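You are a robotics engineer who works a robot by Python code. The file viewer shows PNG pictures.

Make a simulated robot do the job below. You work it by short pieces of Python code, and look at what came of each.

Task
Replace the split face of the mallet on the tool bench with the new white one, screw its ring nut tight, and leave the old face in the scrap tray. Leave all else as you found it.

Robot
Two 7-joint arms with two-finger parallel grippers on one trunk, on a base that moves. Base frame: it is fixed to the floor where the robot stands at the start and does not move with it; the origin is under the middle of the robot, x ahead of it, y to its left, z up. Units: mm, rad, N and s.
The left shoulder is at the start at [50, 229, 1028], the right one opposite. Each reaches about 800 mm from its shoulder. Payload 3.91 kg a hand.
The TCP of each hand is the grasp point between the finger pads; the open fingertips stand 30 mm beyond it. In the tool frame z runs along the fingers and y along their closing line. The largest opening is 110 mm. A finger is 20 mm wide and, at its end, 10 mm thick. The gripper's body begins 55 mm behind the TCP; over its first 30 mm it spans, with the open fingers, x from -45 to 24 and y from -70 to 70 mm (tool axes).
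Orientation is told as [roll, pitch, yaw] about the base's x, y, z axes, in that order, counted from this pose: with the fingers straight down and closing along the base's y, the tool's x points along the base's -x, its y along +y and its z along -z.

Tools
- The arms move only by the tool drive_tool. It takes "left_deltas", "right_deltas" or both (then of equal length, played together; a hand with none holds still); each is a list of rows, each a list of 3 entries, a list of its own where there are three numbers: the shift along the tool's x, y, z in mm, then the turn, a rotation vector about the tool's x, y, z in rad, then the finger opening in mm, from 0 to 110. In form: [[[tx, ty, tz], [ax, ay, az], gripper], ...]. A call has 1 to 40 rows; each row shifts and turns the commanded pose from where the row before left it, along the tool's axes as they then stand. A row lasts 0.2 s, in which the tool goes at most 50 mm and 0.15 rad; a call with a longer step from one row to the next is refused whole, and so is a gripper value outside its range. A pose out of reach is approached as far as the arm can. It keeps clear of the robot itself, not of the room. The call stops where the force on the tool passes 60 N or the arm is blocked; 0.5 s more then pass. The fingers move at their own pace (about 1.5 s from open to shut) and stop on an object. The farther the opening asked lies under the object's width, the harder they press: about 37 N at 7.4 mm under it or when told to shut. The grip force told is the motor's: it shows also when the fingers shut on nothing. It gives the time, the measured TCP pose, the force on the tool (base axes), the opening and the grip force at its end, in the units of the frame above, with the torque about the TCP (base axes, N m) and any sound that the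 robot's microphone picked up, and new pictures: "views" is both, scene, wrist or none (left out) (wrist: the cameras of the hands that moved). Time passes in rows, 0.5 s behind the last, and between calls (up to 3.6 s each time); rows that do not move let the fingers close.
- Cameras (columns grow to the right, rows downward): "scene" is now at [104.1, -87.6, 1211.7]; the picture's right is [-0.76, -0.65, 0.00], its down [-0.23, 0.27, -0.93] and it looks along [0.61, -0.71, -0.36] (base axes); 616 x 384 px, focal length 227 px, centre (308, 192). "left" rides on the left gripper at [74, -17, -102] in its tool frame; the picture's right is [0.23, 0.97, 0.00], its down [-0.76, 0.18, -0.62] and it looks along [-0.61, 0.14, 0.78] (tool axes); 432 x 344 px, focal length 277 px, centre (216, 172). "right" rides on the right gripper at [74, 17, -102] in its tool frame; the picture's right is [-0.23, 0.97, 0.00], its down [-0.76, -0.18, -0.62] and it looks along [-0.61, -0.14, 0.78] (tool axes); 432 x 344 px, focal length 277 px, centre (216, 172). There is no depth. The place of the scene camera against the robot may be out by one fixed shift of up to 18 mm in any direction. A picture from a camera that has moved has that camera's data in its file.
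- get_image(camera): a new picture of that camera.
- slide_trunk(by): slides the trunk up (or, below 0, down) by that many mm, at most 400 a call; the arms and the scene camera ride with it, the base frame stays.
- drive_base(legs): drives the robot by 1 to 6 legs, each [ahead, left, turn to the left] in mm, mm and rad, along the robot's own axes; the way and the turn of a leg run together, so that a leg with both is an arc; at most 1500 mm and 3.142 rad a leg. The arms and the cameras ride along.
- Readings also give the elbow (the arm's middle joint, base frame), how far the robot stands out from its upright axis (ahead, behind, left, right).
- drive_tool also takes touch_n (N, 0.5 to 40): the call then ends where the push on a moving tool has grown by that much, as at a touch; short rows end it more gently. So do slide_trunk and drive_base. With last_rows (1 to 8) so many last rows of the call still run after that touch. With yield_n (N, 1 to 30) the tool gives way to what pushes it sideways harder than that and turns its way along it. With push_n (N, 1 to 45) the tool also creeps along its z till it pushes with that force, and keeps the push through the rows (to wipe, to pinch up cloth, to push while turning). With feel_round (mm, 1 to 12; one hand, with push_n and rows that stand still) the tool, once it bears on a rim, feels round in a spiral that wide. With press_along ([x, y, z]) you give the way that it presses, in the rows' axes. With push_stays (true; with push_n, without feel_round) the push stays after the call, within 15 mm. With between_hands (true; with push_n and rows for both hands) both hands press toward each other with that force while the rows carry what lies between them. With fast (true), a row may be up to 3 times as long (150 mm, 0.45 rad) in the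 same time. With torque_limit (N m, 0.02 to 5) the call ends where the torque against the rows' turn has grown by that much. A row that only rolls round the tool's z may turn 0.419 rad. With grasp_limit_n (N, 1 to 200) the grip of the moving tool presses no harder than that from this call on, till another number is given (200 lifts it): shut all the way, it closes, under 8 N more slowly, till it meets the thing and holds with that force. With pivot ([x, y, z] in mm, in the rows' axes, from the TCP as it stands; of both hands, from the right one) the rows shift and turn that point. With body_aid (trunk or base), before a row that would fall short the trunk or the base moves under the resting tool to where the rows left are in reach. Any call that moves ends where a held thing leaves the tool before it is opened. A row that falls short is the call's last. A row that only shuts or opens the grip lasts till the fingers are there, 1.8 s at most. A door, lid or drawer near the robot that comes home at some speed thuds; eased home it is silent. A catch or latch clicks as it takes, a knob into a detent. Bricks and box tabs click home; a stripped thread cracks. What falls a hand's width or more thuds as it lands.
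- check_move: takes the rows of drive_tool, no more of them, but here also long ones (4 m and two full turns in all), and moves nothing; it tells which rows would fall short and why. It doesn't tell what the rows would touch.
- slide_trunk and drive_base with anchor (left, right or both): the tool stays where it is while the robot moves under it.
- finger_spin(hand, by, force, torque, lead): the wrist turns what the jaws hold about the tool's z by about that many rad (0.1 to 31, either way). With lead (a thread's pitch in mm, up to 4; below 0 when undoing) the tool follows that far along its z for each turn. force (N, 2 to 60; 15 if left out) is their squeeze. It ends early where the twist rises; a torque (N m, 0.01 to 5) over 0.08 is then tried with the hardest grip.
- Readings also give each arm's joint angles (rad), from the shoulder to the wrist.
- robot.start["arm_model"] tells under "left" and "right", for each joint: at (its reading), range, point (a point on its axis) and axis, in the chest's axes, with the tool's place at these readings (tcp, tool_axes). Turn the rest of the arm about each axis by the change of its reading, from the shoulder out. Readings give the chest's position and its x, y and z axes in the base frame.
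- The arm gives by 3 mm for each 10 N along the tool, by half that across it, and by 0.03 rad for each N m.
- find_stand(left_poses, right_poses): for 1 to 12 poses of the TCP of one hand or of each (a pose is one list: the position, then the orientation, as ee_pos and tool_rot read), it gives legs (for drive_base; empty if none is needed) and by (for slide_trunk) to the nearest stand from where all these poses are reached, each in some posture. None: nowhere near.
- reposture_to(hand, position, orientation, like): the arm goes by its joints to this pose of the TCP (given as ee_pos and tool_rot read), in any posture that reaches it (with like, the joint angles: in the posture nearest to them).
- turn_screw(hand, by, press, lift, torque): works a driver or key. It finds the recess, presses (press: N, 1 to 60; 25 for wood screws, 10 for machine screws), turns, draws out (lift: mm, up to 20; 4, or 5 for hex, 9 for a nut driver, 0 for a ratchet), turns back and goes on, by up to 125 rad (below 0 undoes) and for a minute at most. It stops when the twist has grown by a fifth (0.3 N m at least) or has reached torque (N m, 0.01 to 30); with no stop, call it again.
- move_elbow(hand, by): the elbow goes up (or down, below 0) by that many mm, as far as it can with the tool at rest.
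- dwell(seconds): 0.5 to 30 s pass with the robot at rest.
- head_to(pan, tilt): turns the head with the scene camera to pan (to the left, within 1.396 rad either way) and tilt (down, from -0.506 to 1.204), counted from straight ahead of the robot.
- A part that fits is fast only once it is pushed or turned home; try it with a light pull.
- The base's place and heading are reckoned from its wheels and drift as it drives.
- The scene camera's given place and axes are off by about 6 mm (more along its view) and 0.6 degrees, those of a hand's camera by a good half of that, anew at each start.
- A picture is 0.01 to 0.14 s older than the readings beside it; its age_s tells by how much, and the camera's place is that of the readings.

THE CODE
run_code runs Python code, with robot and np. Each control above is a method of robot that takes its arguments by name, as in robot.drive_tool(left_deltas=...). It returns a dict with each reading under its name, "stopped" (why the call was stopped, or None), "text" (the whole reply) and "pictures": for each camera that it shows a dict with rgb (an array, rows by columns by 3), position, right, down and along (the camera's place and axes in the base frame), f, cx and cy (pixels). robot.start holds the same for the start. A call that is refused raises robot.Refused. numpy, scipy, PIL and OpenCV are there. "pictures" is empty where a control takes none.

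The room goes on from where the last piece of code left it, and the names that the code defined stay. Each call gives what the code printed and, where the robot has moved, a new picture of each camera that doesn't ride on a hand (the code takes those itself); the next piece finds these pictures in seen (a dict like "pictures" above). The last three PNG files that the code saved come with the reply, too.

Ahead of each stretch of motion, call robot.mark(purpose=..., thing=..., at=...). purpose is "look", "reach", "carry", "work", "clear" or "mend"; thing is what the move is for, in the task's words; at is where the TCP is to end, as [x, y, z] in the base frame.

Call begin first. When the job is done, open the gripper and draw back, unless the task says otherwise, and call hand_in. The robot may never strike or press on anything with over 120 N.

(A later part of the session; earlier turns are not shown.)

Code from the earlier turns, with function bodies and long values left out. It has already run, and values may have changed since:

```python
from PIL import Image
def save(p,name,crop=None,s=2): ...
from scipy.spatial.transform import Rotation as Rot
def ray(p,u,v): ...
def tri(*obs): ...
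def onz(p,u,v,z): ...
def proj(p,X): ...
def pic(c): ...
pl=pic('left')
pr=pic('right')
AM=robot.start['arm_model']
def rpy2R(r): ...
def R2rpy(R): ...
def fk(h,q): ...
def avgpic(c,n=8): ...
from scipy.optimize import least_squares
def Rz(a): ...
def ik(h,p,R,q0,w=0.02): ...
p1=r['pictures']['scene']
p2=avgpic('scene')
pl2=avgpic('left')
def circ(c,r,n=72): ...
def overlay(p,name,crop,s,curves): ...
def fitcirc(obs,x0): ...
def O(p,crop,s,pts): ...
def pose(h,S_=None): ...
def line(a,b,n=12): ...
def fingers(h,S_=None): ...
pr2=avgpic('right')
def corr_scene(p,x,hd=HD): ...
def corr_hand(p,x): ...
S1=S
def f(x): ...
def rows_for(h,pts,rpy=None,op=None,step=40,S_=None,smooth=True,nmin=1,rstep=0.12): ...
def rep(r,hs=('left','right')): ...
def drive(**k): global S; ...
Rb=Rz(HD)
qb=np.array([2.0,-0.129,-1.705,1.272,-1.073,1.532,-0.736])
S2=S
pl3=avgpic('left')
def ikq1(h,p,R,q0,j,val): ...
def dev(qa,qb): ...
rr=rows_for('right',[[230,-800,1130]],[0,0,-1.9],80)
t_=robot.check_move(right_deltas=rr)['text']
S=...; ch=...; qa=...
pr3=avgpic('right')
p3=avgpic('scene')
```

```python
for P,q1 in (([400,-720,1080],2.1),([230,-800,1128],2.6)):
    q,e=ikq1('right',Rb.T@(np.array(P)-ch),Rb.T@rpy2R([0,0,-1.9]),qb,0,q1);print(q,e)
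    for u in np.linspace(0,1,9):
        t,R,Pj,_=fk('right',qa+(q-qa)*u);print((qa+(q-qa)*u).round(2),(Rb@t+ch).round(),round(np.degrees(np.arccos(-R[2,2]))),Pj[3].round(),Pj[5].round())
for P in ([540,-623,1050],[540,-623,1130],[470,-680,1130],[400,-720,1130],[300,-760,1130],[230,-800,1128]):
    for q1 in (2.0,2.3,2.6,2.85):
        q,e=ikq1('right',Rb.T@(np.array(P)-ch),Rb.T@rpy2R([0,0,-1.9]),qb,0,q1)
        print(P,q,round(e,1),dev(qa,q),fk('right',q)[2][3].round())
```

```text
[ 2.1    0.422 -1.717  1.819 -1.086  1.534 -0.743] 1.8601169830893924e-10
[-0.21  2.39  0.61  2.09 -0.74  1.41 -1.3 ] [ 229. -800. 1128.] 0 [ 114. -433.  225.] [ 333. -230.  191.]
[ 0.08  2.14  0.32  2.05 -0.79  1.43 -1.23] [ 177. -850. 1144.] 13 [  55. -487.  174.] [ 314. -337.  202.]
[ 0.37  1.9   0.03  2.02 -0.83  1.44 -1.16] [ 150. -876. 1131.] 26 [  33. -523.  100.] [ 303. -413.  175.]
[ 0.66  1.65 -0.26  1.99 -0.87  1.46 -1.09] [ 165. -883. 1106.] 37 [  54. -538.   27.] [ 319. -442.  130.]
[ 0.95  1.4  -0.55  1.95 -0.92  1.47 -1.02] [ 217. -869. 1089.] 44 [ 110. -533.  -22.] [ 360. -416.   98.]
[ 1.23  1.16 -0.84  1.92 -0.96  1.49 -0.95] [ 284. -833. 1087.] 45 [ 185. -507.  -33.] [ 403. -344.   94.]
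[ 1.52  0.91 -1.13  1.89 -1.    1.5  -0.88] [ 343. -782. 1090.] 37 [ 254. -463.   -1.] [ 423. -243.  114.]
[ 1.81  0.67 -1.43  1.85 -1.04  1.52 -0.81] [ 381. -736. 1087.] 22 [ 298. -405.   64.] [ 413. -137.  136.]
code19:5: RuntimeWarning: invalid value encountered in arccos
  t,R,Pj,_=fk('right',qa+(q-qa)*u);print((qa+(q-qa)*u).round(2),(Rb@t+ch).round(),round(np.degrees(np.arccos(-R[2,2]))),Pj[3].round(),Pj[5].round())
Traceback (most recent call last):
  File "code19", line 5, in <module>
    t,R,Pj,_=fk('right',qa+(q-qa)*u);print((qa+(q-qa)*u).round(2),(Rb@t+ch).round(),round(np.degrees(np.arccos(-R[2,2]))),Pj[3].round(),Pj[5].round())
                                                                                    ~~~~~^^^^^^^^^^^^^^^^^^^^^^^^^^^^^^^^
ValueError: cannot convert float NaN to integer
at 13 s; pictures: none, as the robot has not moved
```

```python
robot.mark(purpose='reach',thing='ring nut',at=[540,-623,1050])
done=False
for P,q1 in (([540,-623,1050],None),([540,-623,1090],2.3),([540,-623,1090],None),([400,-720,1060],2.5),([400,-720,1060],None),([330,-750,1060],2.3),([300,-760,1080],2.3),([260,-785,1080],2.3)):
    k={}
    if q1:
        q,e=ikq1('right',Rb.T@(np.array(P)-ch),Rb.T@rpy2R([0,0,-1.9]),qb,0,q1);print(q,e,dev(qa,q));k=dict(like=q.tolist())
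    try:
        S=robot.reposture_to(hand='right',position=P,orientation=[0,0,-1.9],**k);rep(S);done=True;break
    except robot.Refused as ex: print(P,q1,ex)
if done:
    S3=S;pr3=avgpic('right');p3=avgpic('scene');save(pr3,'a.png',None,3)
```

```text
[540, -623, 1050] None it found no way there; nothing moved
[ 2.3   -0.198 -1.994  1.237 -0.691  1.381 -0.913] 1.8791135222530023e-12 (np.float64(124.0), np.float64(226.0), np.float64(0.0))
[540, -623, 1090] 2.3 it found no way there; nothing moved
[540, -623, 1090] None it found no way there; nothing moved
[ 2.5    0.241 -2.24   1.848 -0.707  1.131 -1.016] 3.711593331397512e-08 (np.float64(92.0), np.float64(141.0), np.float64(1.0))
[400, -720, 1060] 2.5 it found no way there; nothing moved
[400, -720, 1060] None it found no way there; nothing moved
[ 2.3    0.63  -1.974  2.047 -1.025  1.384 -0.852] 2.2359068099797277e-08 (np.float64(104.0), np.float64(137.0), np.float64(0.0))
[330, -750, 1060] 2.3 it found no way there; nothing moved
[ 2.3    0.753 -1.897  2.09  -1.025  1.497 -0.867] 6.890413024385997e-08 (np.float64(107.0), np.float64(132.0), np.float64(1.0))
[300, -760, 1080] 2.3 it found no way there; nothing moved
[ 2.3    0.922 -1.888  2.146 -1.063  1.58  -0.939] 2.2573351147530935e-12 (np.float64(116.0), np.float64(127.0), np.float64(4.0))
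stopped: None clock 18.2 chest [183.8, -397.7, 1127.6]
left [623.8, -398.3, 1090.8] [-0.004, -0.002, -0.363] F [0.7, 0.5, -0.1] T [0.03, 0.0, -0.04] op 70.0 0.1 q [2.288, 1.433, -1.728, 2.241, -1.133, 1.93, -1.768] el [652.6, -122.3, 1166.9]
right [260.1, -785.4, 1080.0] [-0.001, 0.0, -1.902] F [0.0, 0.0, -1.1] T [0.0, 0.02, 0.01] op 80.1 0.0 q [2.236, 0.935, -1.813, 2.145, -1.086, 1.618, -0.923] el [-28.5, -861.8, 1249.2]
at 18 s; pictures: scene, a.png
```

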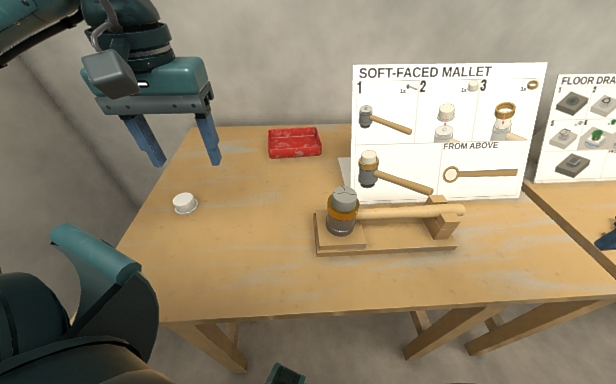

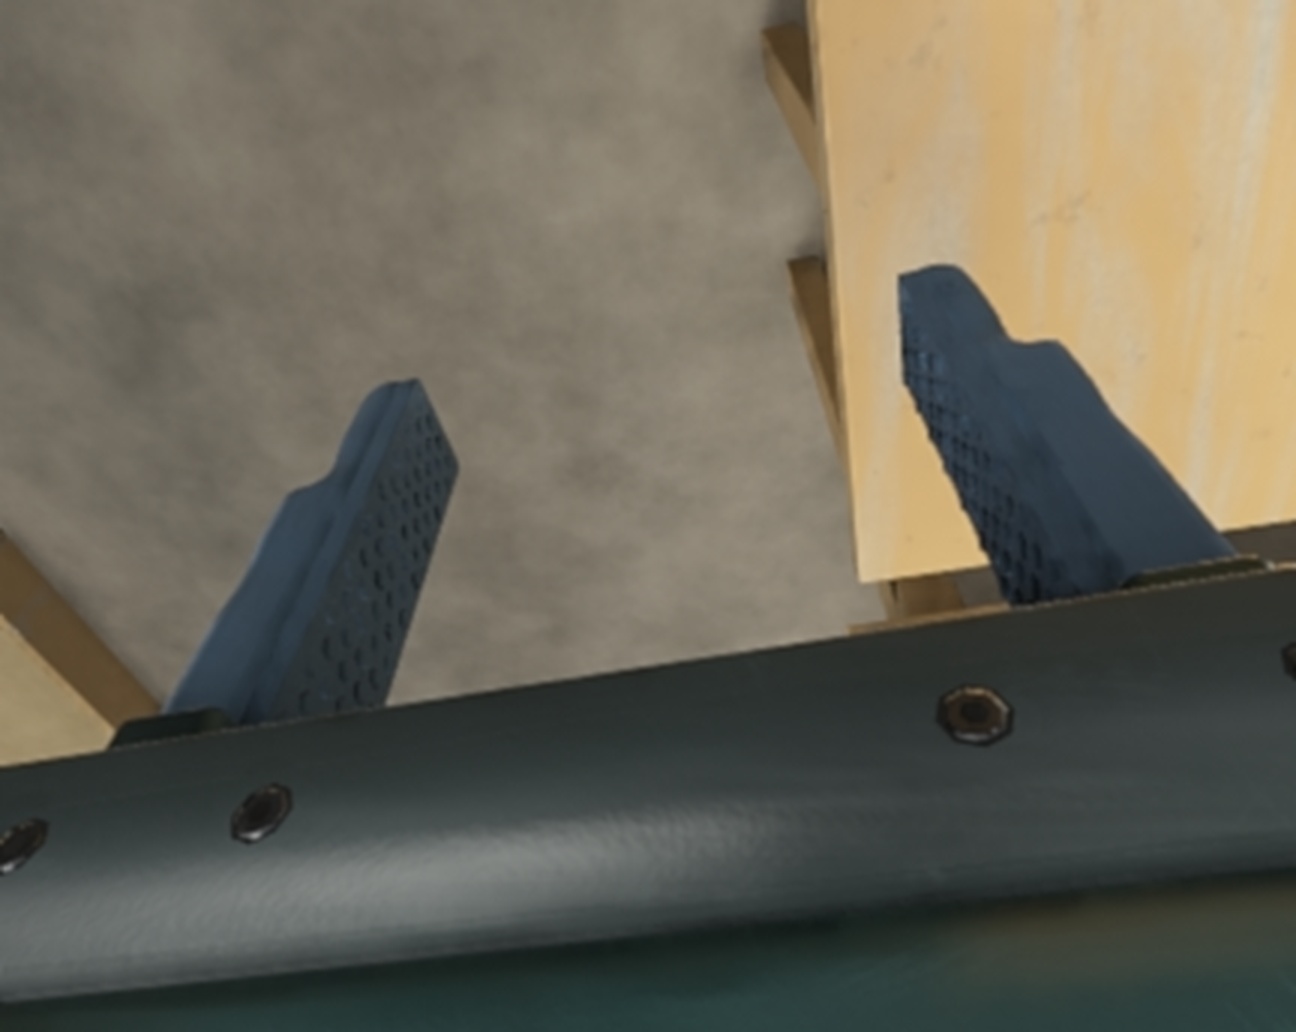

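```python
S4=S;pr4=pr3
rr=rows_for('right',[[540,-623,1045]],[0,0,-1.9],80)
t_=robot.check_move(right_deltas=rr+[[[0,0,70],[0,0,0],80]])['text'];print(t_)
if 'every row' in t_:
    robot.mark(purpose='reach',thing='ring nut',at=[540,-623,1045])
    drive(right_deltas=rr)
    S5=S;pr5=avgpic('right');p5=avgpic('scene');save(pr5,'a.png',None,3);save(p5,'b.png',(250,60,450,260),5)
```

```text
every row is in reach
stopped: None clock 20.9 chest [184.9, -397.7, 1127.4]
right [539.6, -621.1, 1043.4] [-0.002, 0.0, -1.902] F [-0.8, 0.7, 0.1] T [0.0, -0.01, -0.02] op 80.1 0.0 q [2.025, -0.133, -1.77, 1.314, -1.065, 1.457, -0.726] el [270.5, -752.5, 1257.9]
  > right joints allow a turn about the tool's z of: [3.665, -2.269]
at 21 s; pictures: scene, a.png, b.png
```

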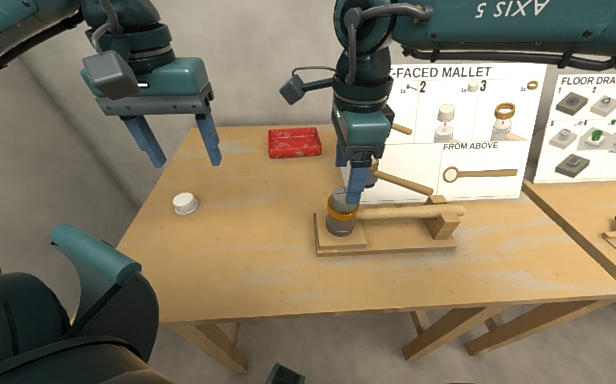

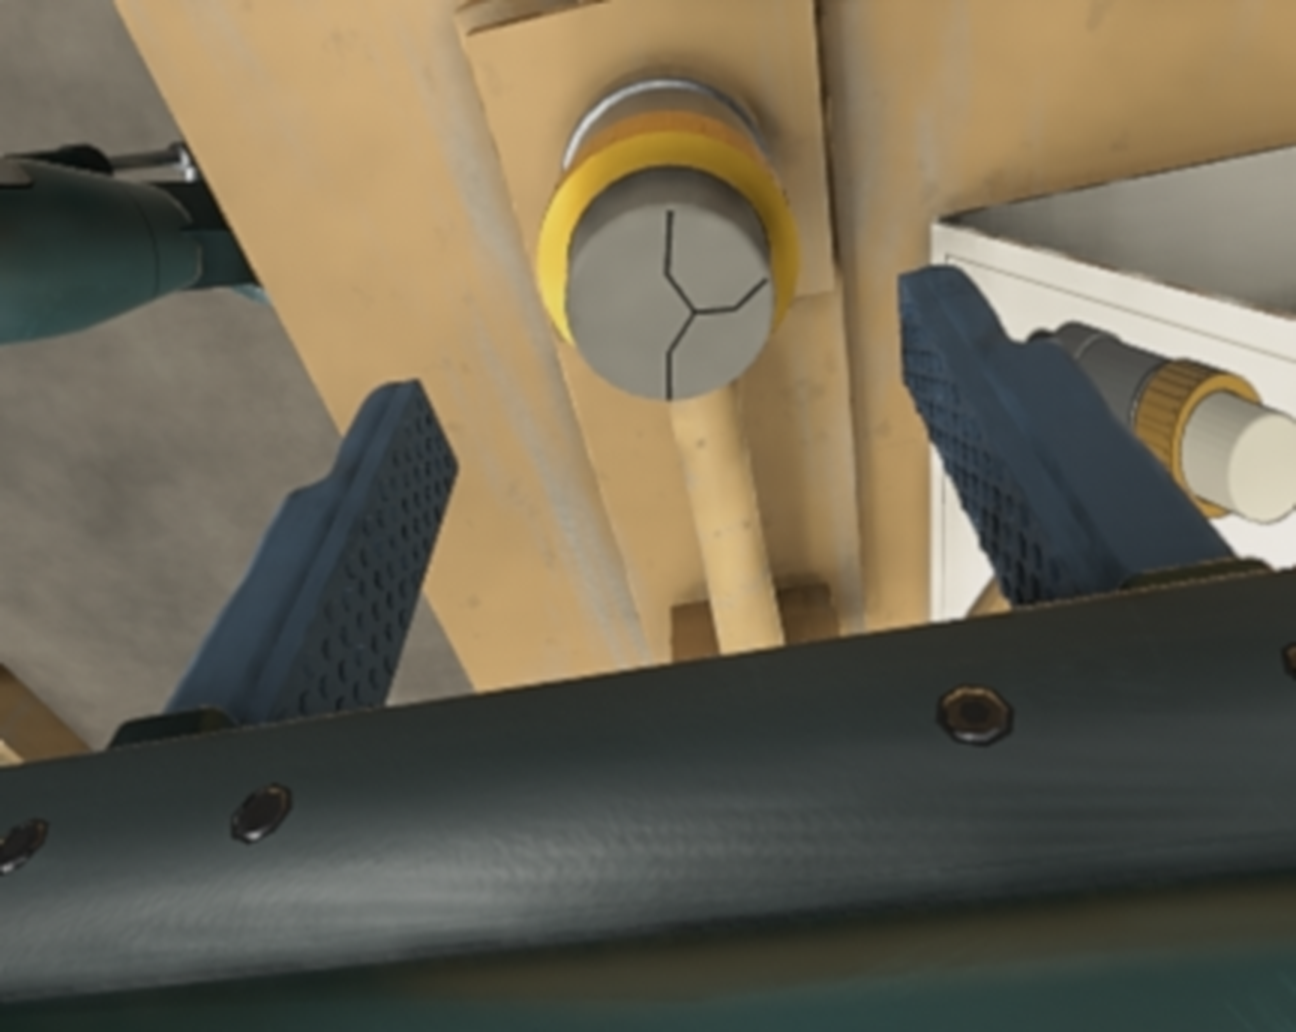

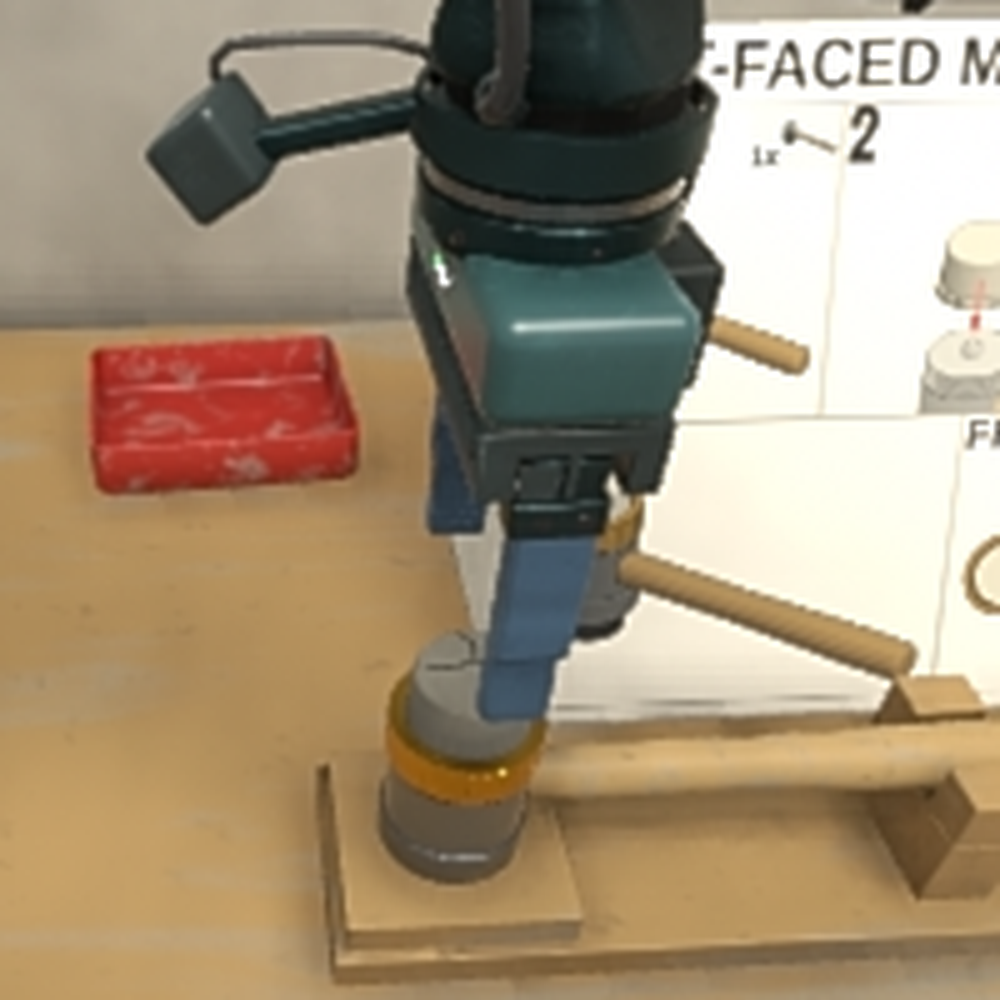

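```python
for h,p,S_ in (('left',pl,robot.start),('left',pl2,S1),('left',pl3,S2),('right',pr,robot.start),('right',pr2,S1),('right',pr4,S4),('right',pr5,S5)):
    t,R=pose(h,S_);print(h,R.T@(p['position']-t),R.T@p['right'],R.T@p['along'])
FR=[(pr5,S5,110.3,[(339/3,60+216/3),(385/3,60+299/3),(994/3,60+73/3),(996/3,60+187/3)]),(pr5,S5,80.1,[(417/3,379/3),(459/3,464/3),(899/3,275/3),(903/3,383/3)])]
FL=[(pl2,S1,110,[(353/3,60+98/3),(353/3,60+198/3),(977/3,60+232/3),(932/3,60+312/3)]),(pl2,S1,70,[(315/2,202/2),None,(583/2,260/2),(558/2,314/2)])]
crR=[(670,211),(668,272),(696,313),(669,353),(669,398),(735,308),(766,280)];crL=[(828,635),(732,637),(658,688),(590,653),(503,657),(645,745),(680,790)]
tracks=[[('r',pr5,a[0]/3,a[1]/3),('l',pl2,300+b_[0]/10,b_[1]/10)] for a,b_ in zip(crR,crL)]
tracks[2].append(('s',p2,344.5,192.1))
tracks+=[[('s',p2,300+215/11,170+838/11),('l',pl2,374.7,3.5),('r',pr5,468/3,37/3)],[('s',p2,300+735/11,170+812/11),('l',pl2,310.2,22.8)],[('l',pl2,313.3,81.0),('r',pr5,834/3,291/3)],[('s',p2,1143/2.5,615/2.5),('l',pl2,192,52)],[('l',pl2,312.5,93.5),('r',pr5,932/3,220/3)],[('s',p1,269,281),('l',pl2,16.5,32.5),('r',pr4,860/3,582/3)]]
tips=[(p1,S1,'left',-1,(140,193)),(p1,S1,'right',1,(344,161.8)),(p1,S1,'right',-1,(381,150)),(p2,S1,'left',1,(525.2,45.2))]
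def cam(k,p,x): return corr_scene(p,x[:6]) if k=='s' else corr_hand(p,x[6:12] if k=='l' else x[12:18])
def fB(x):
    res=[]
    for p,S_,h,sg,uv in tips:
        t,R=pose(h,S_);res+=list((proj(cam('s',p,x),t+R@[0,sg*61,30])-uv)/1.5)
    t,R=pose('right',S5);res+=list(proj(cam('s',p5,x),t+R@[0,-50,29])-(250+512/5,60+718/5))
    for k,h,F in (('r','right',FR),('l','left',FL)):
        for p,S_,op,uvs in F:
            t,R=pose(h,S_);o=op/2+x[18];w=10+x[19];z=30+x[20];c=cam(k,p,x)
            for T,uv in zip([[w,-o,z],[-w,-o,z],[w,o,z],[-w,o,z]],uvs):
                if uv:res+=list((proj(c,t+R@T)-uv)/0.7)
    for tr_ in tracks:
        ob=[(cam(k,p,x),u,v) for k,p,u,v in tr_];X,_=tri(*ob)
        for c,u,v in ob:res+=list((proj(c,X)-(u,v))/0.6)
    return np.r_[res,x[:3]/12,x[3:6]/0.008,x[6:9]/2.5,x[9:12]/0.005,x[12:15]/2.5,x[15:18]/0.005,x[18]/2,x[19]/0.5,x[20]/0.7]
s=least_squares(fB,np.zeros(21));XC=s.x;print(XC,s.fun.round(1))
for tr_ in tracks: print(tri(*[(cam(k,p,XC),u,v) for k,p,u,v in tr_]))
save(pr5,'a.png',(170,15,280,145),8)
```

```text
left [  74.697  -16.997 -103.192] [0.227 0.974 0.001] [-0.607  0.141  0.783]
left [  74.403  -17.696 -102.818] [0.227 0.974 0.002] [-0.608  0.14   0.782]
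left [  74.73   -16.443 -102.021] [ 0.226  0.974 -0.001] [-0.606  0.142  0.783]
right [  72.583   16.872 -100.39 ] [-0.23   0.973 -0.001] [-0.607 -0.143  0.782]
right [  73.861   17.793 -101.144] [-0.227  0.974 -0.001] [-0.608 -0.141  0.782]
right [  74.776   18.389 -100.418] [-0.226  0.974 -0.001] [-0.605 -0.14   0.783]
right [  75.06    18.191 -100.037] [-0.225  0.974 -0.001] [-0.608 -0.139  0.782]
[ 7.126 12.396 -4.929  0.007 -0.     0.    -3.421 -1.748 -0.149 -0.005
  0.002  0.001 -2.561  2.986  4.227 -0.001 -0.004 -0.004  1.341 -0.262
  0.165] [ 0.1 -0.5 -1.  -0.3 -0.4 -0.6 -1.3  0.3  0.   0.8 -0.1 -0.8 -0.3  0.8
  1.   1.6 -1.6 -1.6  0.5 -0.6 -0.3  1.1  0.   0.8  0.3 -1.  -0.2 -0.2
 -0.7  0.3 -0.1 -0.8 -0.5  0.   0.6  0.1  0.6 -0.5 -0.3  1.2  0.5  0.2
  0.1 -0.2  0.1  0.1  0.   0.  -0.3 -0.8 -0.3 -0.2  0.1 -0.3  0.5  0.2
  0.1 -0.2  0.1  0.   0.   0.  -0.3 -0.1 -0.1  0.2  0.4  0.2  0.1 -0.1
 -0.4  0.1 -0.4  0.7 -0.6  0.6  0.   0.  -0.   0.1  0.   0.   0.1  0.
  0.5  0.5  0.5  0.6 -0.   0.3 -0.4 -0.1  0.5 -0.5  0.7 -0.2  0.6 -0.4
  0.6  1.  -0.4  0.8 -0.   0.  -1.4 -0.7 -0.1 -1.   0.4  0.2 -1.   1.2
  1.7 -0.3 -0.8 -0.7  0.7 -0.5  0.2]
(array([ 551.423, -605.526,  984.49 ]), [0.2, 0.2])
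(array([ 544.824, -615.539,  984.066]), [0.1, 0.1])
(array([ 545.314, -625.447,  984.409]), [0.3, 0.3, 0.4])
(array([ 536.011, -630.855,  984.184]), [0.2, 0.2])
(array([ 530.233, -640.162,  983.924]), [0.0, 0.0])
(array([ 552.36 , -629.013,  984.094]), [0.1, 0.1])
(array([ 560.588, -627.039,  984.555]), [0.2, 0.2])
(array([ 514.474, -565.57 ,  893.154]), [0.5, 0.5, 0.4])
(array([ 483.256, -649.347,  894.745]), [0.0, 0.0])
(array([ 567.72 , -680.656,  893.646]), [0.1, 0.1])
(array([ 417.857, -819.378,  875.82 ]), [0.7, 0.7])
(array([ 604.353, -689.338,  863.658]), [0.2, 0.2])
(array([  233.121, -1029.3  ,   864.235]), [1.0, 0.6, 0.6])
at 21 s; pictures: a.png
```

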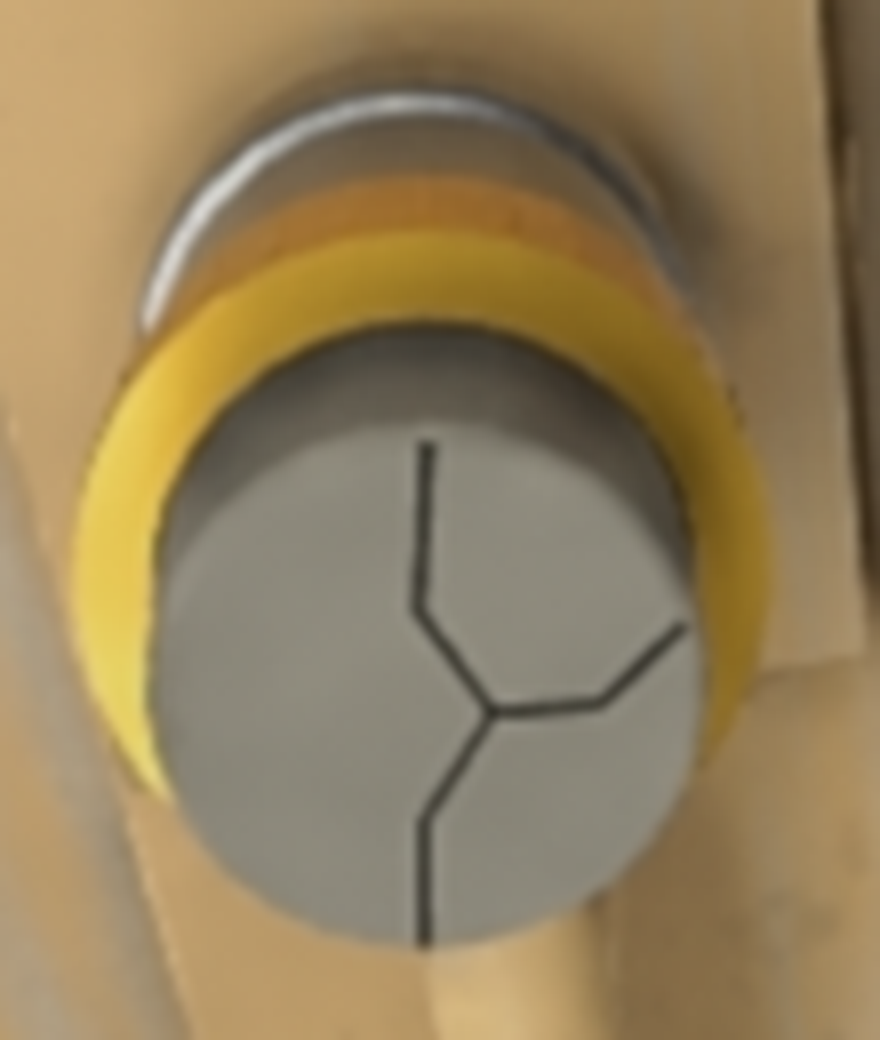

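```python
def C(k,p): return cam(k,p,XC)
b=C('s',p2);c=C('l',pl2);d=C('r',pr5)
top=fitcirc(O(b,(300,170),11,[(360,255),(490,175),(625,275),(500,365),(400,330),(590,345)])+O(c,(300,0),10,[(490,690),(540,560),(720,466),(835,580),(780,725),(600,803)])+O(d,(170,15),8,[(430,421),(280,462),(175,585),(150,700),(230,878),(430,948),(610,885),(708,690),(660,540),(570,455)]),[525,-618,985,20]);print(top)
rt=fitcirc(O(b,(300,170),11,[(305,345),(350,435),(480,482),(600,455),(655,375),(325,285),(635,318)])+O(c,(300,0),10,[(380,640),(440,480),(560,385),(680,362),(800,425),(420,765),(520,806)])+O(d,(170,15),8,[(425,228),(230,290),(110,430),(73,580),(115,750),(620,290),(735,420),(773,570),(740,715)]),[525,-618,965,26]);print(rt)
rb=fitcirc(O(b,(300,170),11,[(320,490),(390,545),(480,562),(570,540),(615,505)])+O(c,(300,0),10,[(340,590),(370,490),(450,400),(540,345),(620,330)])+O(d,(170,15),8,[(425,173),(280,212),(570,208)]),[525,-618,950,26]);print(rb)
# handle: tangent planes of its silhouettes
A=np.array([540.3,-622.8,0]);hd_=np.array([483.256-514.474,-649.347+565.57,0]);hd_/=np.linalg.norm(hd_)
sil=O(b,(300,170),11,[(700,428),(950,415),(700,538),(950,530)])+O(c,(300,0),10,[(50,568),(290,495),(50,718),(290,652)])
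def fh(x):
    res=[]
    for p,u,v in sil:
        o,dd=ray(p,u,v);nn=np.cross(dd,hd_);nn/=np.linalg.norm(nn);res.append(abs((A+[0,0,x[0]]-o)@nn)-x[1])
    return res
s=least_squares(fh,[925,12]);print('handle z,r',s.x,s.fun)
print(S5['right_ee_pos'], pr5['position']-pose('right',S5)[1]@[74,17,-102])
```

```text
(array([ 540.85 , -623.023,  983.512,   21.259]), np.float64(0.6992701836416089))
(array([ 540.689, -622.886,  964.205,   28.794]), np.float64(0.93783077222513))
(array([ 541.155, -622.517,  944.883,   28.383]), np.float64(0.4730310467022534))
handle z,r [929.696  10.06 ] [-0.845 -0.135 -0.306 -0.085 -0.445  0.623  0.814  0.38 ]
[539.6, -621.1, 1043.4] [ 541.068 -620.484 1041.434]
at 21 s; pictures: none, as the robot has not moved
```

```python
robot.mark(purpose='reach',thing='ring nut',at=[540.8,-622.9,979])
drive(right_deltas=rows_for('right',[[540.8,-622.9,979]],[0,0,-1.9],68,step=18))
S6=S;pr6=avgpic('right');p6=avgpic('scene')
overlay(C('r',pr6),'a.png',(120,60,360,250),5,[circ(top[0][:3],top[0][3]),circ(rt[0][:3],rt[0][3]),circ(rb[0][:3],rb[0][3])])
save(p6,'b.png',(290,150,400,260),8)
print(pr6['position']-pr5['position'],np.array(S6['right_ee_pos'])-S5['right_ee_pos'])
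```

```text
stopped: None clock 22.3 chest [185.0, -397.6, 1127.4]
right [540.3, -623.7, 978.4] [-0.002, 0.0, -1.902] F [0.1, -0.1, -0.3] T [-0.03, -0.04, 0.02] op 68.0 0.0 q [1.927, -0.138, -1.847, 1.363, -1.147, 1.346, -0.695] el [276.7, -759.3, 1229.4]
  > right joints allow a turn about the tool's z of: [3.316, -2.269]
[  1.3  -2.1 -61.9] [  0.7  -2.6 -65. ]
at 22 s; pictures: scene, a.png, b.png
```

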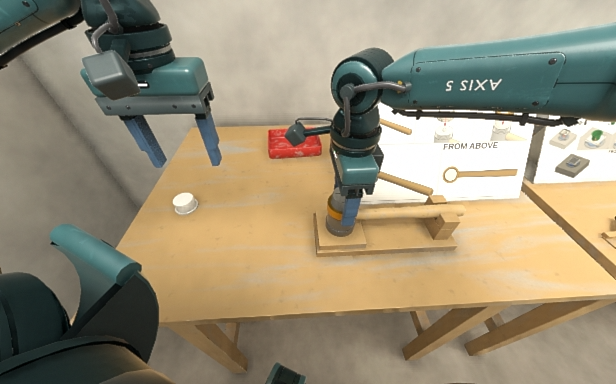

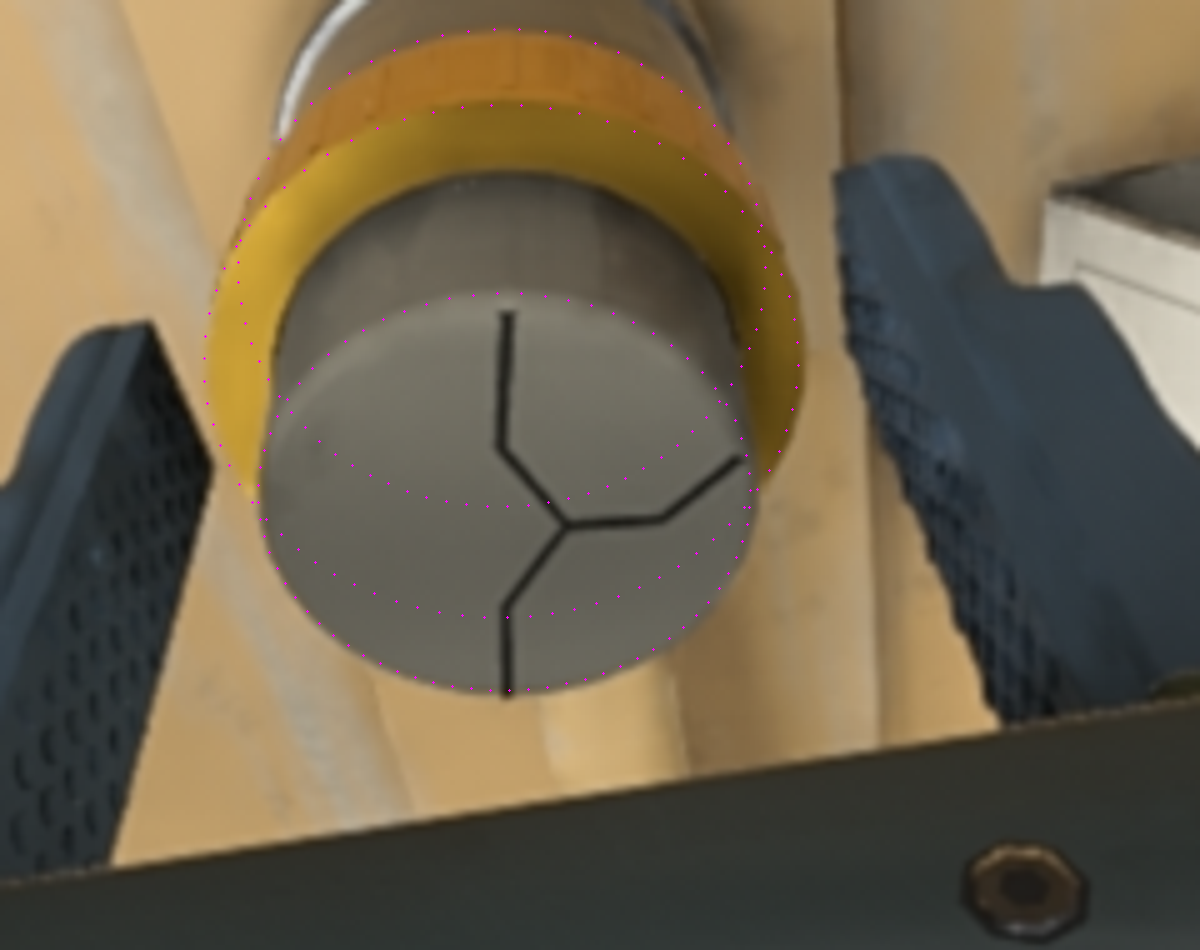

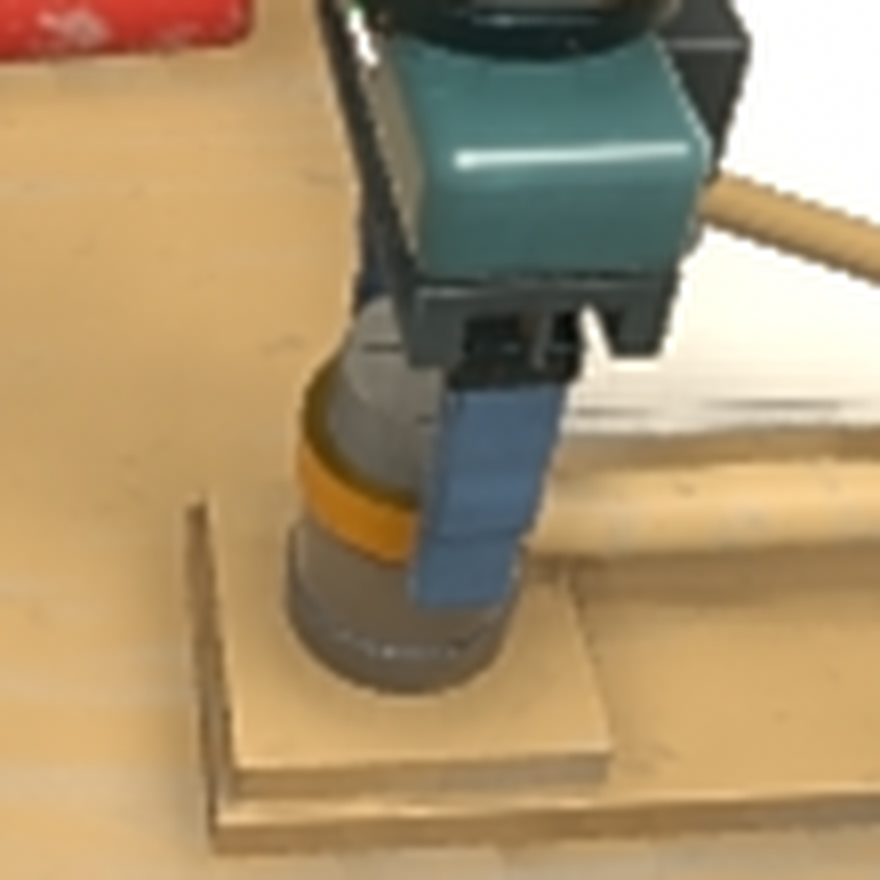

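```python
NOM={'left':(np.array([74,-17,-102.]),np.array([.2272,.9738,0]),np.array([-.607,.1416,.782])),'right':(np.array([74,17,-102.]),np.array([-.2272,.9738,0]),np.array([-.607,-.1416,.782]))}
def nomcam(h,p,t,R):
    o,r_,a_=NOM[h];a_=a_/np.linalg.norm(a_);r_=r_-a_*(r_@a_);r_/=np.linalg.norm(r_)
    q=dict(p);q['position']=t+R@o;q['right']=R@r_;q['along']=R@a_;q['down']=R@np.cross(a_,r_);return q
t5,R5=pose('right',S5);t6,R6=pose('right',S6)
dcmd=np.array([540.8,-622.9,979])-t5;m=(t5+dcmd+t6)/2;t6=m;t5=m-dcmd
n5=nomcam('right',pr5,t5,R5);n6=nomcam('right',pr6,t6,R6);n4=nomcam('right',pr4,*pose('right',S4));nl2=nomcam('left',pl2,*pose('left',S1));nl3=nomcam('left',pl3,*pose('left',S2))
I3=np.eye(3);Z3=np.zeros(3);nr0=nomcam('right',pr6,Z3,I3);nl0=nomcam('left',pl2,Z3,I3)
cr6=[(508,312),(502,447),(567,526),(507,606),(507,697),(660,519),(742,457)]
tracks=[[('r',n5,a[0]/3,a[1]/3),('l',nl2,300+b_[0]/10,b_[1]/10),('r',n6,120+c_[0]/5,60+c_[1]/5)] for a,b_,c_ in zip(crR,crL,cr6)]
tracks[2].append(('s',p2,344.5,192.1))
tracks+=[[('s',p2,300+215/11,170+838/11),('l',nl2,374.7,3.5),('r',n5,468/3,37/3),('s',p6,290+235/8,150+767/8)],[('s',p2,300+735/11,170+812/11),('l',nl2,310.2,22.8),('s',p6,290+613/8,150+750/8)],[('l',nl2,313.3,81.0),('r',n5,834/3,291/3)],[('s',p2,1143/2.5,615/2.5),('l',nl2,192,52)],[('l',nl2,312.5,93.5),('r',n5,932/3,220/3),('r',n6,120+1043/5,60+193/5)],[('s',p1,269,281),('l',nl2,16.5,32.5),('r',n4,860/3,582/3)]]
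FR=[(110.3,FR[0][3]),(80.1,FR[1][3]),(68,[(120+149/5,60+322/5),(120+214/5,60+463/5),(120+834/5,60+175/5),None])];FL=[(110,FL[0][3]),(70,FL[1][3])]
def fB(x):
    res=[]
    for p,S_,h,sg,uv in tips:
        t,R=pose(h,S_);res+=list((proj(cam('s',p,x),t+R@[0,sg*61,30])-uv)/1.5)
    res+=list(proj(cam('s',p5,x),t5+R5@[0,-50,29])-(250+512/5,60+718/5))
    res+=list(proj(cam('s',p6,x),t6+R6@[0,-44,29])-(290+463/8,150+607/8))
    for k,p,F in (('r',nr0,FR),('l',nl0,FL)):
        for op,uvs in F:
            o=op/2+x[18];w=10+x[19];z=30+x[20];c=cam(k,p,x)
            for T,uv in zip([[w,-o,z],[-w,-o,z],[w,o,z],[-w,o,z]],uvs):
                if uv:res+=list((proj(c,T)-uv)/0.7)
    for tr_ in tracks:
        ob=[(cam(k,p,x),u,v) for k,p,u,v in tr_];X,_=tri(*ob)
        for c,u,v in ob:res+=list((proj(c,X)-(u,v))/0.6)
    return np.r_[res,x[:3]/12,x[3:6]/0.008,x[6:9]/2.5,x[9:12]/0.005,x[12:15]/2.5,x[15:18]/0.005,x[18]/2,x[19]/0.5,x[20]/0.7]
s=least_squares(fB,XC);XC=s.x;print(XC,s.fun.round(1))
b=C('s',p2);c=C('l',nl2);d=C('r',n5);e=C('r',n6)
top=fitcirc(O(c,(300,0),10,[(490,690),(540,560),(720,466),(835,580),(780,725),(600,803)])+O(d,(170,15),8,[(430,421),(280,462),(175,585),(150,700),(230,878),(430,948),(610,885),(708,690),(660,540),(570,455)])+O(e,(120,60),5,[(507,291),(350,338),(259,500),(350,650),(507,696),(670,648),(759,500),(680,345)]),[525,-618,985,20]);print(top)
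rt=fitcirc(O(c,(300,0),10,[(380,640),(440,480),(560,385),(680,362),(800,425),(420,765),(520,806)])+O(d,(170,15),8,[(425,228),(230,290),(110,430),(73,580),(115,750),(620,290),(735,420),(773,570),(740,715)])+O(e,(120,60),5,[(507,100),(330,152),(207,360),(235,470),(690,155),(805,350),(780,460)]),[525,-618,965,26]);print(rt)
rb=fitcirc(O(c,(300,0),10,[(340,590),(370,490),(450,400),(540,345),(620,330)])+O(b,(300,170),11,[(320,490),(390,545),(480,562),(570,540),(615,505)])+O(d,(170,15),8,[(425,173),(280,212),(570,208)])+O(e,(120,60),5,[(505,31),(380,62),(630,60)]),[525,-618,950,26]);print(rb)
print(t6,[R6.T@(x[0][:3]-t6) for x in (top,rt,rb)])
```

```text
[ 6.135 12.074 -4.471  0.006 -0.001 -0.001 -3.921 -1.885 -1.442 -0.007
 -0.    -0.002 -1.994  2.032  4.186  0.006  0.    -0.004  1.58  -0.288
  0.234] [ 0.1 -0.7 -1.3 -0.3 -0.6 -0.5 -1.4  0.4  0.5  0.5 -0.3  0.4  0.3 -0.5
 -0.2  0.9  0.3  1.6 -2.1 -2.   0.8 -0.4 -0.3  1.2 -0.2  0.8  0.1 -1.4
  0.7 -0.9  0.   1.4  0.2 -0.2 -0.4 -0.4 -1.  -0.2  0.2 -0.3 -0.2  0.2
  0.3  0.   1.  -0.2  0.2  1.3  0.6 -0.6  0.1 -0.2 -0.1  1.   0.1 -0.1
 -0.  -0.  -0.1  0.1 -0.4 -1.7 -0.2 -0.4 -0.1 -0.1  0.5 -0.5  0.6 -0.6
  0.  -0.3  0.   1.   0.2 -0.3 -0.  -0.  -0.3  0.3 -0.4 -0.5 -0.1  0.2
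 -0.   0.4  0.6 -1.  -0.1 -0.1 -0.6  1.3 -0.3 -0.3 -0.   0.5 -0.   1.1
 -0.1  0.6 -0.1 -0.2  0.   0.   0.1  0.2  0.  -0.   0.1  0.   0.4  0.3
  0.3  0.4 -0.1  0.2 -0.6 -0.2  0.2  0.   0.6 -0.4  1.7  0.3  0.2  0.4
  0.5  1.  -0.4  0.7 -0.2 -0.1 -1.6 -0.8 -0.6 -1.4 -0.1 -0.5 -0.8  0.8
  1.7  1.3  0.1 -0.8  0.8 -0.6  0.3]
(array([ 540.953, -623.024,  982.311,   21.424]), np.float64(0.5871727921274932))
(array([ 540.877, -622.932,  962.413,   29.081]), np.float64(0.9784949225777133))
(array([ 541.428, -622.465,  942.947,   28.217]), np.float64(0.5740275358614149))
[ 540.55 -623.3   978.7 ] [array([ 0.392,  0.284, -3.611]), array([ 0.454,  0.222, 16.287]), array([ 1.075,  0.63 , 35.751])]
at 22 s; pictures: none, as the robot has not moved
```

```python
robot.mark(purpose='work',thing='ring nut',at=[540.8,-622.9,979])
drive(right_deltas=[[[0,0,0],[0,0,0],0]])
S7=S;pr7=avgpic('right')
drive(right_deltas=[[[0,0,0],[0,0,-0.06],0]]*4,torque_limit=1.5)
S8=S;pr8=avgpic('right');p8=avgpic('scene')
Image.fromarray(np.hstack([pr7['rgb'][:250],pr8['rgb'][:250]])).resize((1728,500),Image.LANCZOS).save('a.png')
save(p8,'b.png',(290,150,490,270),6)
```

```text
stopped: None clock 23.3 chest [185.1, -397.6, 1127.4]
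right [540.5, -623.8, 978.2] [0.002, -0.001, -1.895] F [0.0, -0.2, 0.2] T [0.0, 0.02, -0.01] op 57.1 36.8 q [1.927, -0.136, -1.847, 1.368, -1.152, 1.342, -0.696] el [281.1, -761.3, 1228.4]
  > left_mean force: [-0.27, -0.24, 0.14]
  > right_mean force: [0.2, 0.13, 0.08]
  > right joints allow a turn about the tool's z of: [3.316, -2.269]
stopped: None clock 24.4 chest [185.0, -397.6, 1127.4]
right [540.6, -623.3, 981.1] [-0.002, 0.001, -1.658] F [-1.6, 1.6, -0.2] T [0.06, 0.03, -0.06] op 57.1 37.3 q [1.904, -0.133, -1.82, 1.36, -1.178, 1.368, -0.927] el [280.8, -762.8, 1222.6]
  > right joints allow a turn about the tool's z of: [3.665, -2.094]
at 24 s; pictures: scene, a.png, b.png
```

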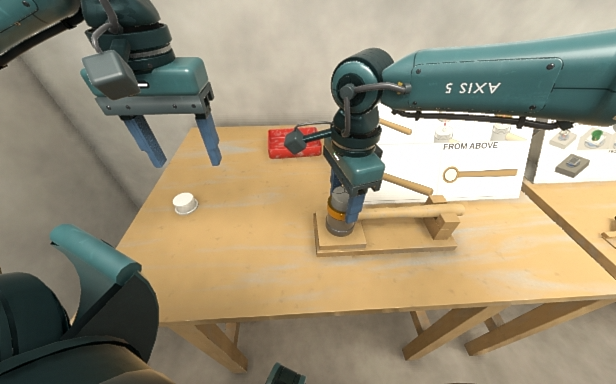

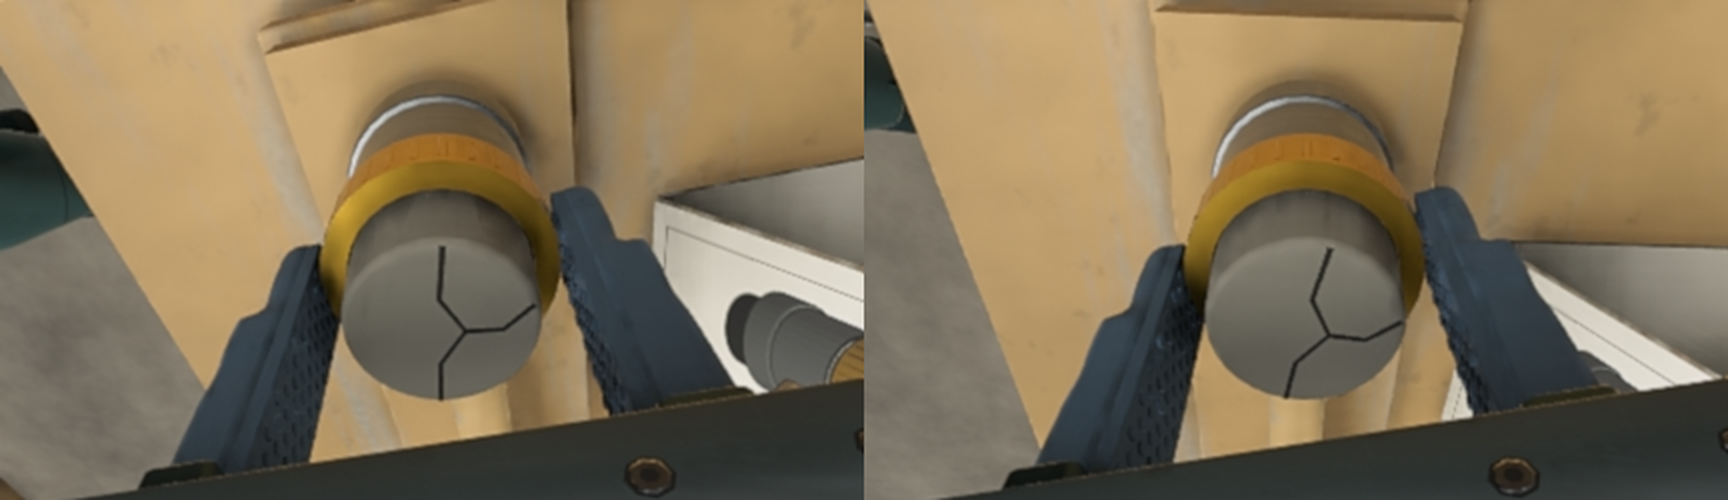

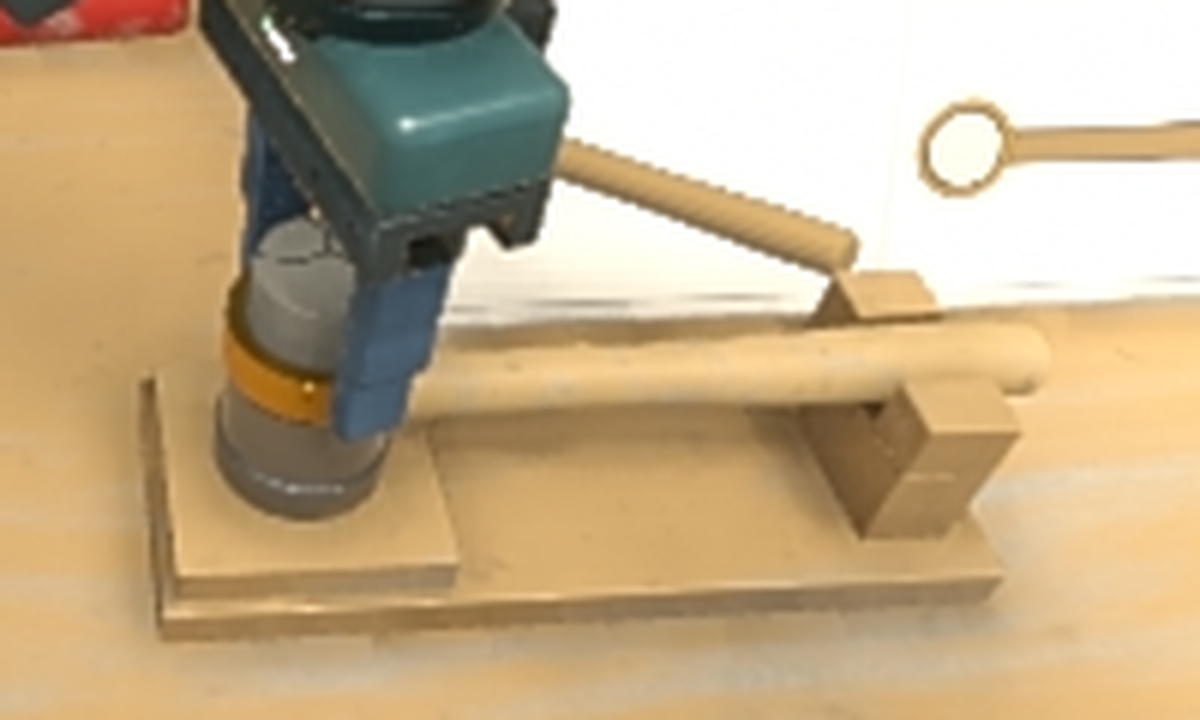

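```python
robot.mark(purpose='work',thing='ring nut',at=[540.8,-622.9,982])
S=robot.finger_spin(hand='right',by=-6.04,force=20,torque=0.6,lead=-2.5);rep(S,['right'])
S9=S;pr9=avgpic('right');p9=avgpic('scene')
Image.fromarray(np.hstack([pr7['rgb'][:250],pr9['rgb'][:250]])).resize((1728,500),Image.LANCZOS).save('a.png')
save(p9,'b.png',(290,150,490,270),6)
```

```text
stopped: None clock 41.1 chest [185.0, -397.6, 1127.5]
right [541.4, -624.8, 982.8] [0.016, 0.005, -1.891] F [0.5, 0.3, 0.5] T [0.02, -0.01, -0.01] op 72.5 0.1 q [1.791, -0.098, -1.676, 1.382, -1.342, 1.475, -0.646] el [278.5, -778.7, 1193.8]
  > left_mean force: [-0.12, -0.17, 0.13]
  > right_mean force: [-0.27, 0.55, -1.63]
  > fingers rolled: -6.039
  > strokes: 4
at 41 s; pictures: scene, a.png, b.png
```

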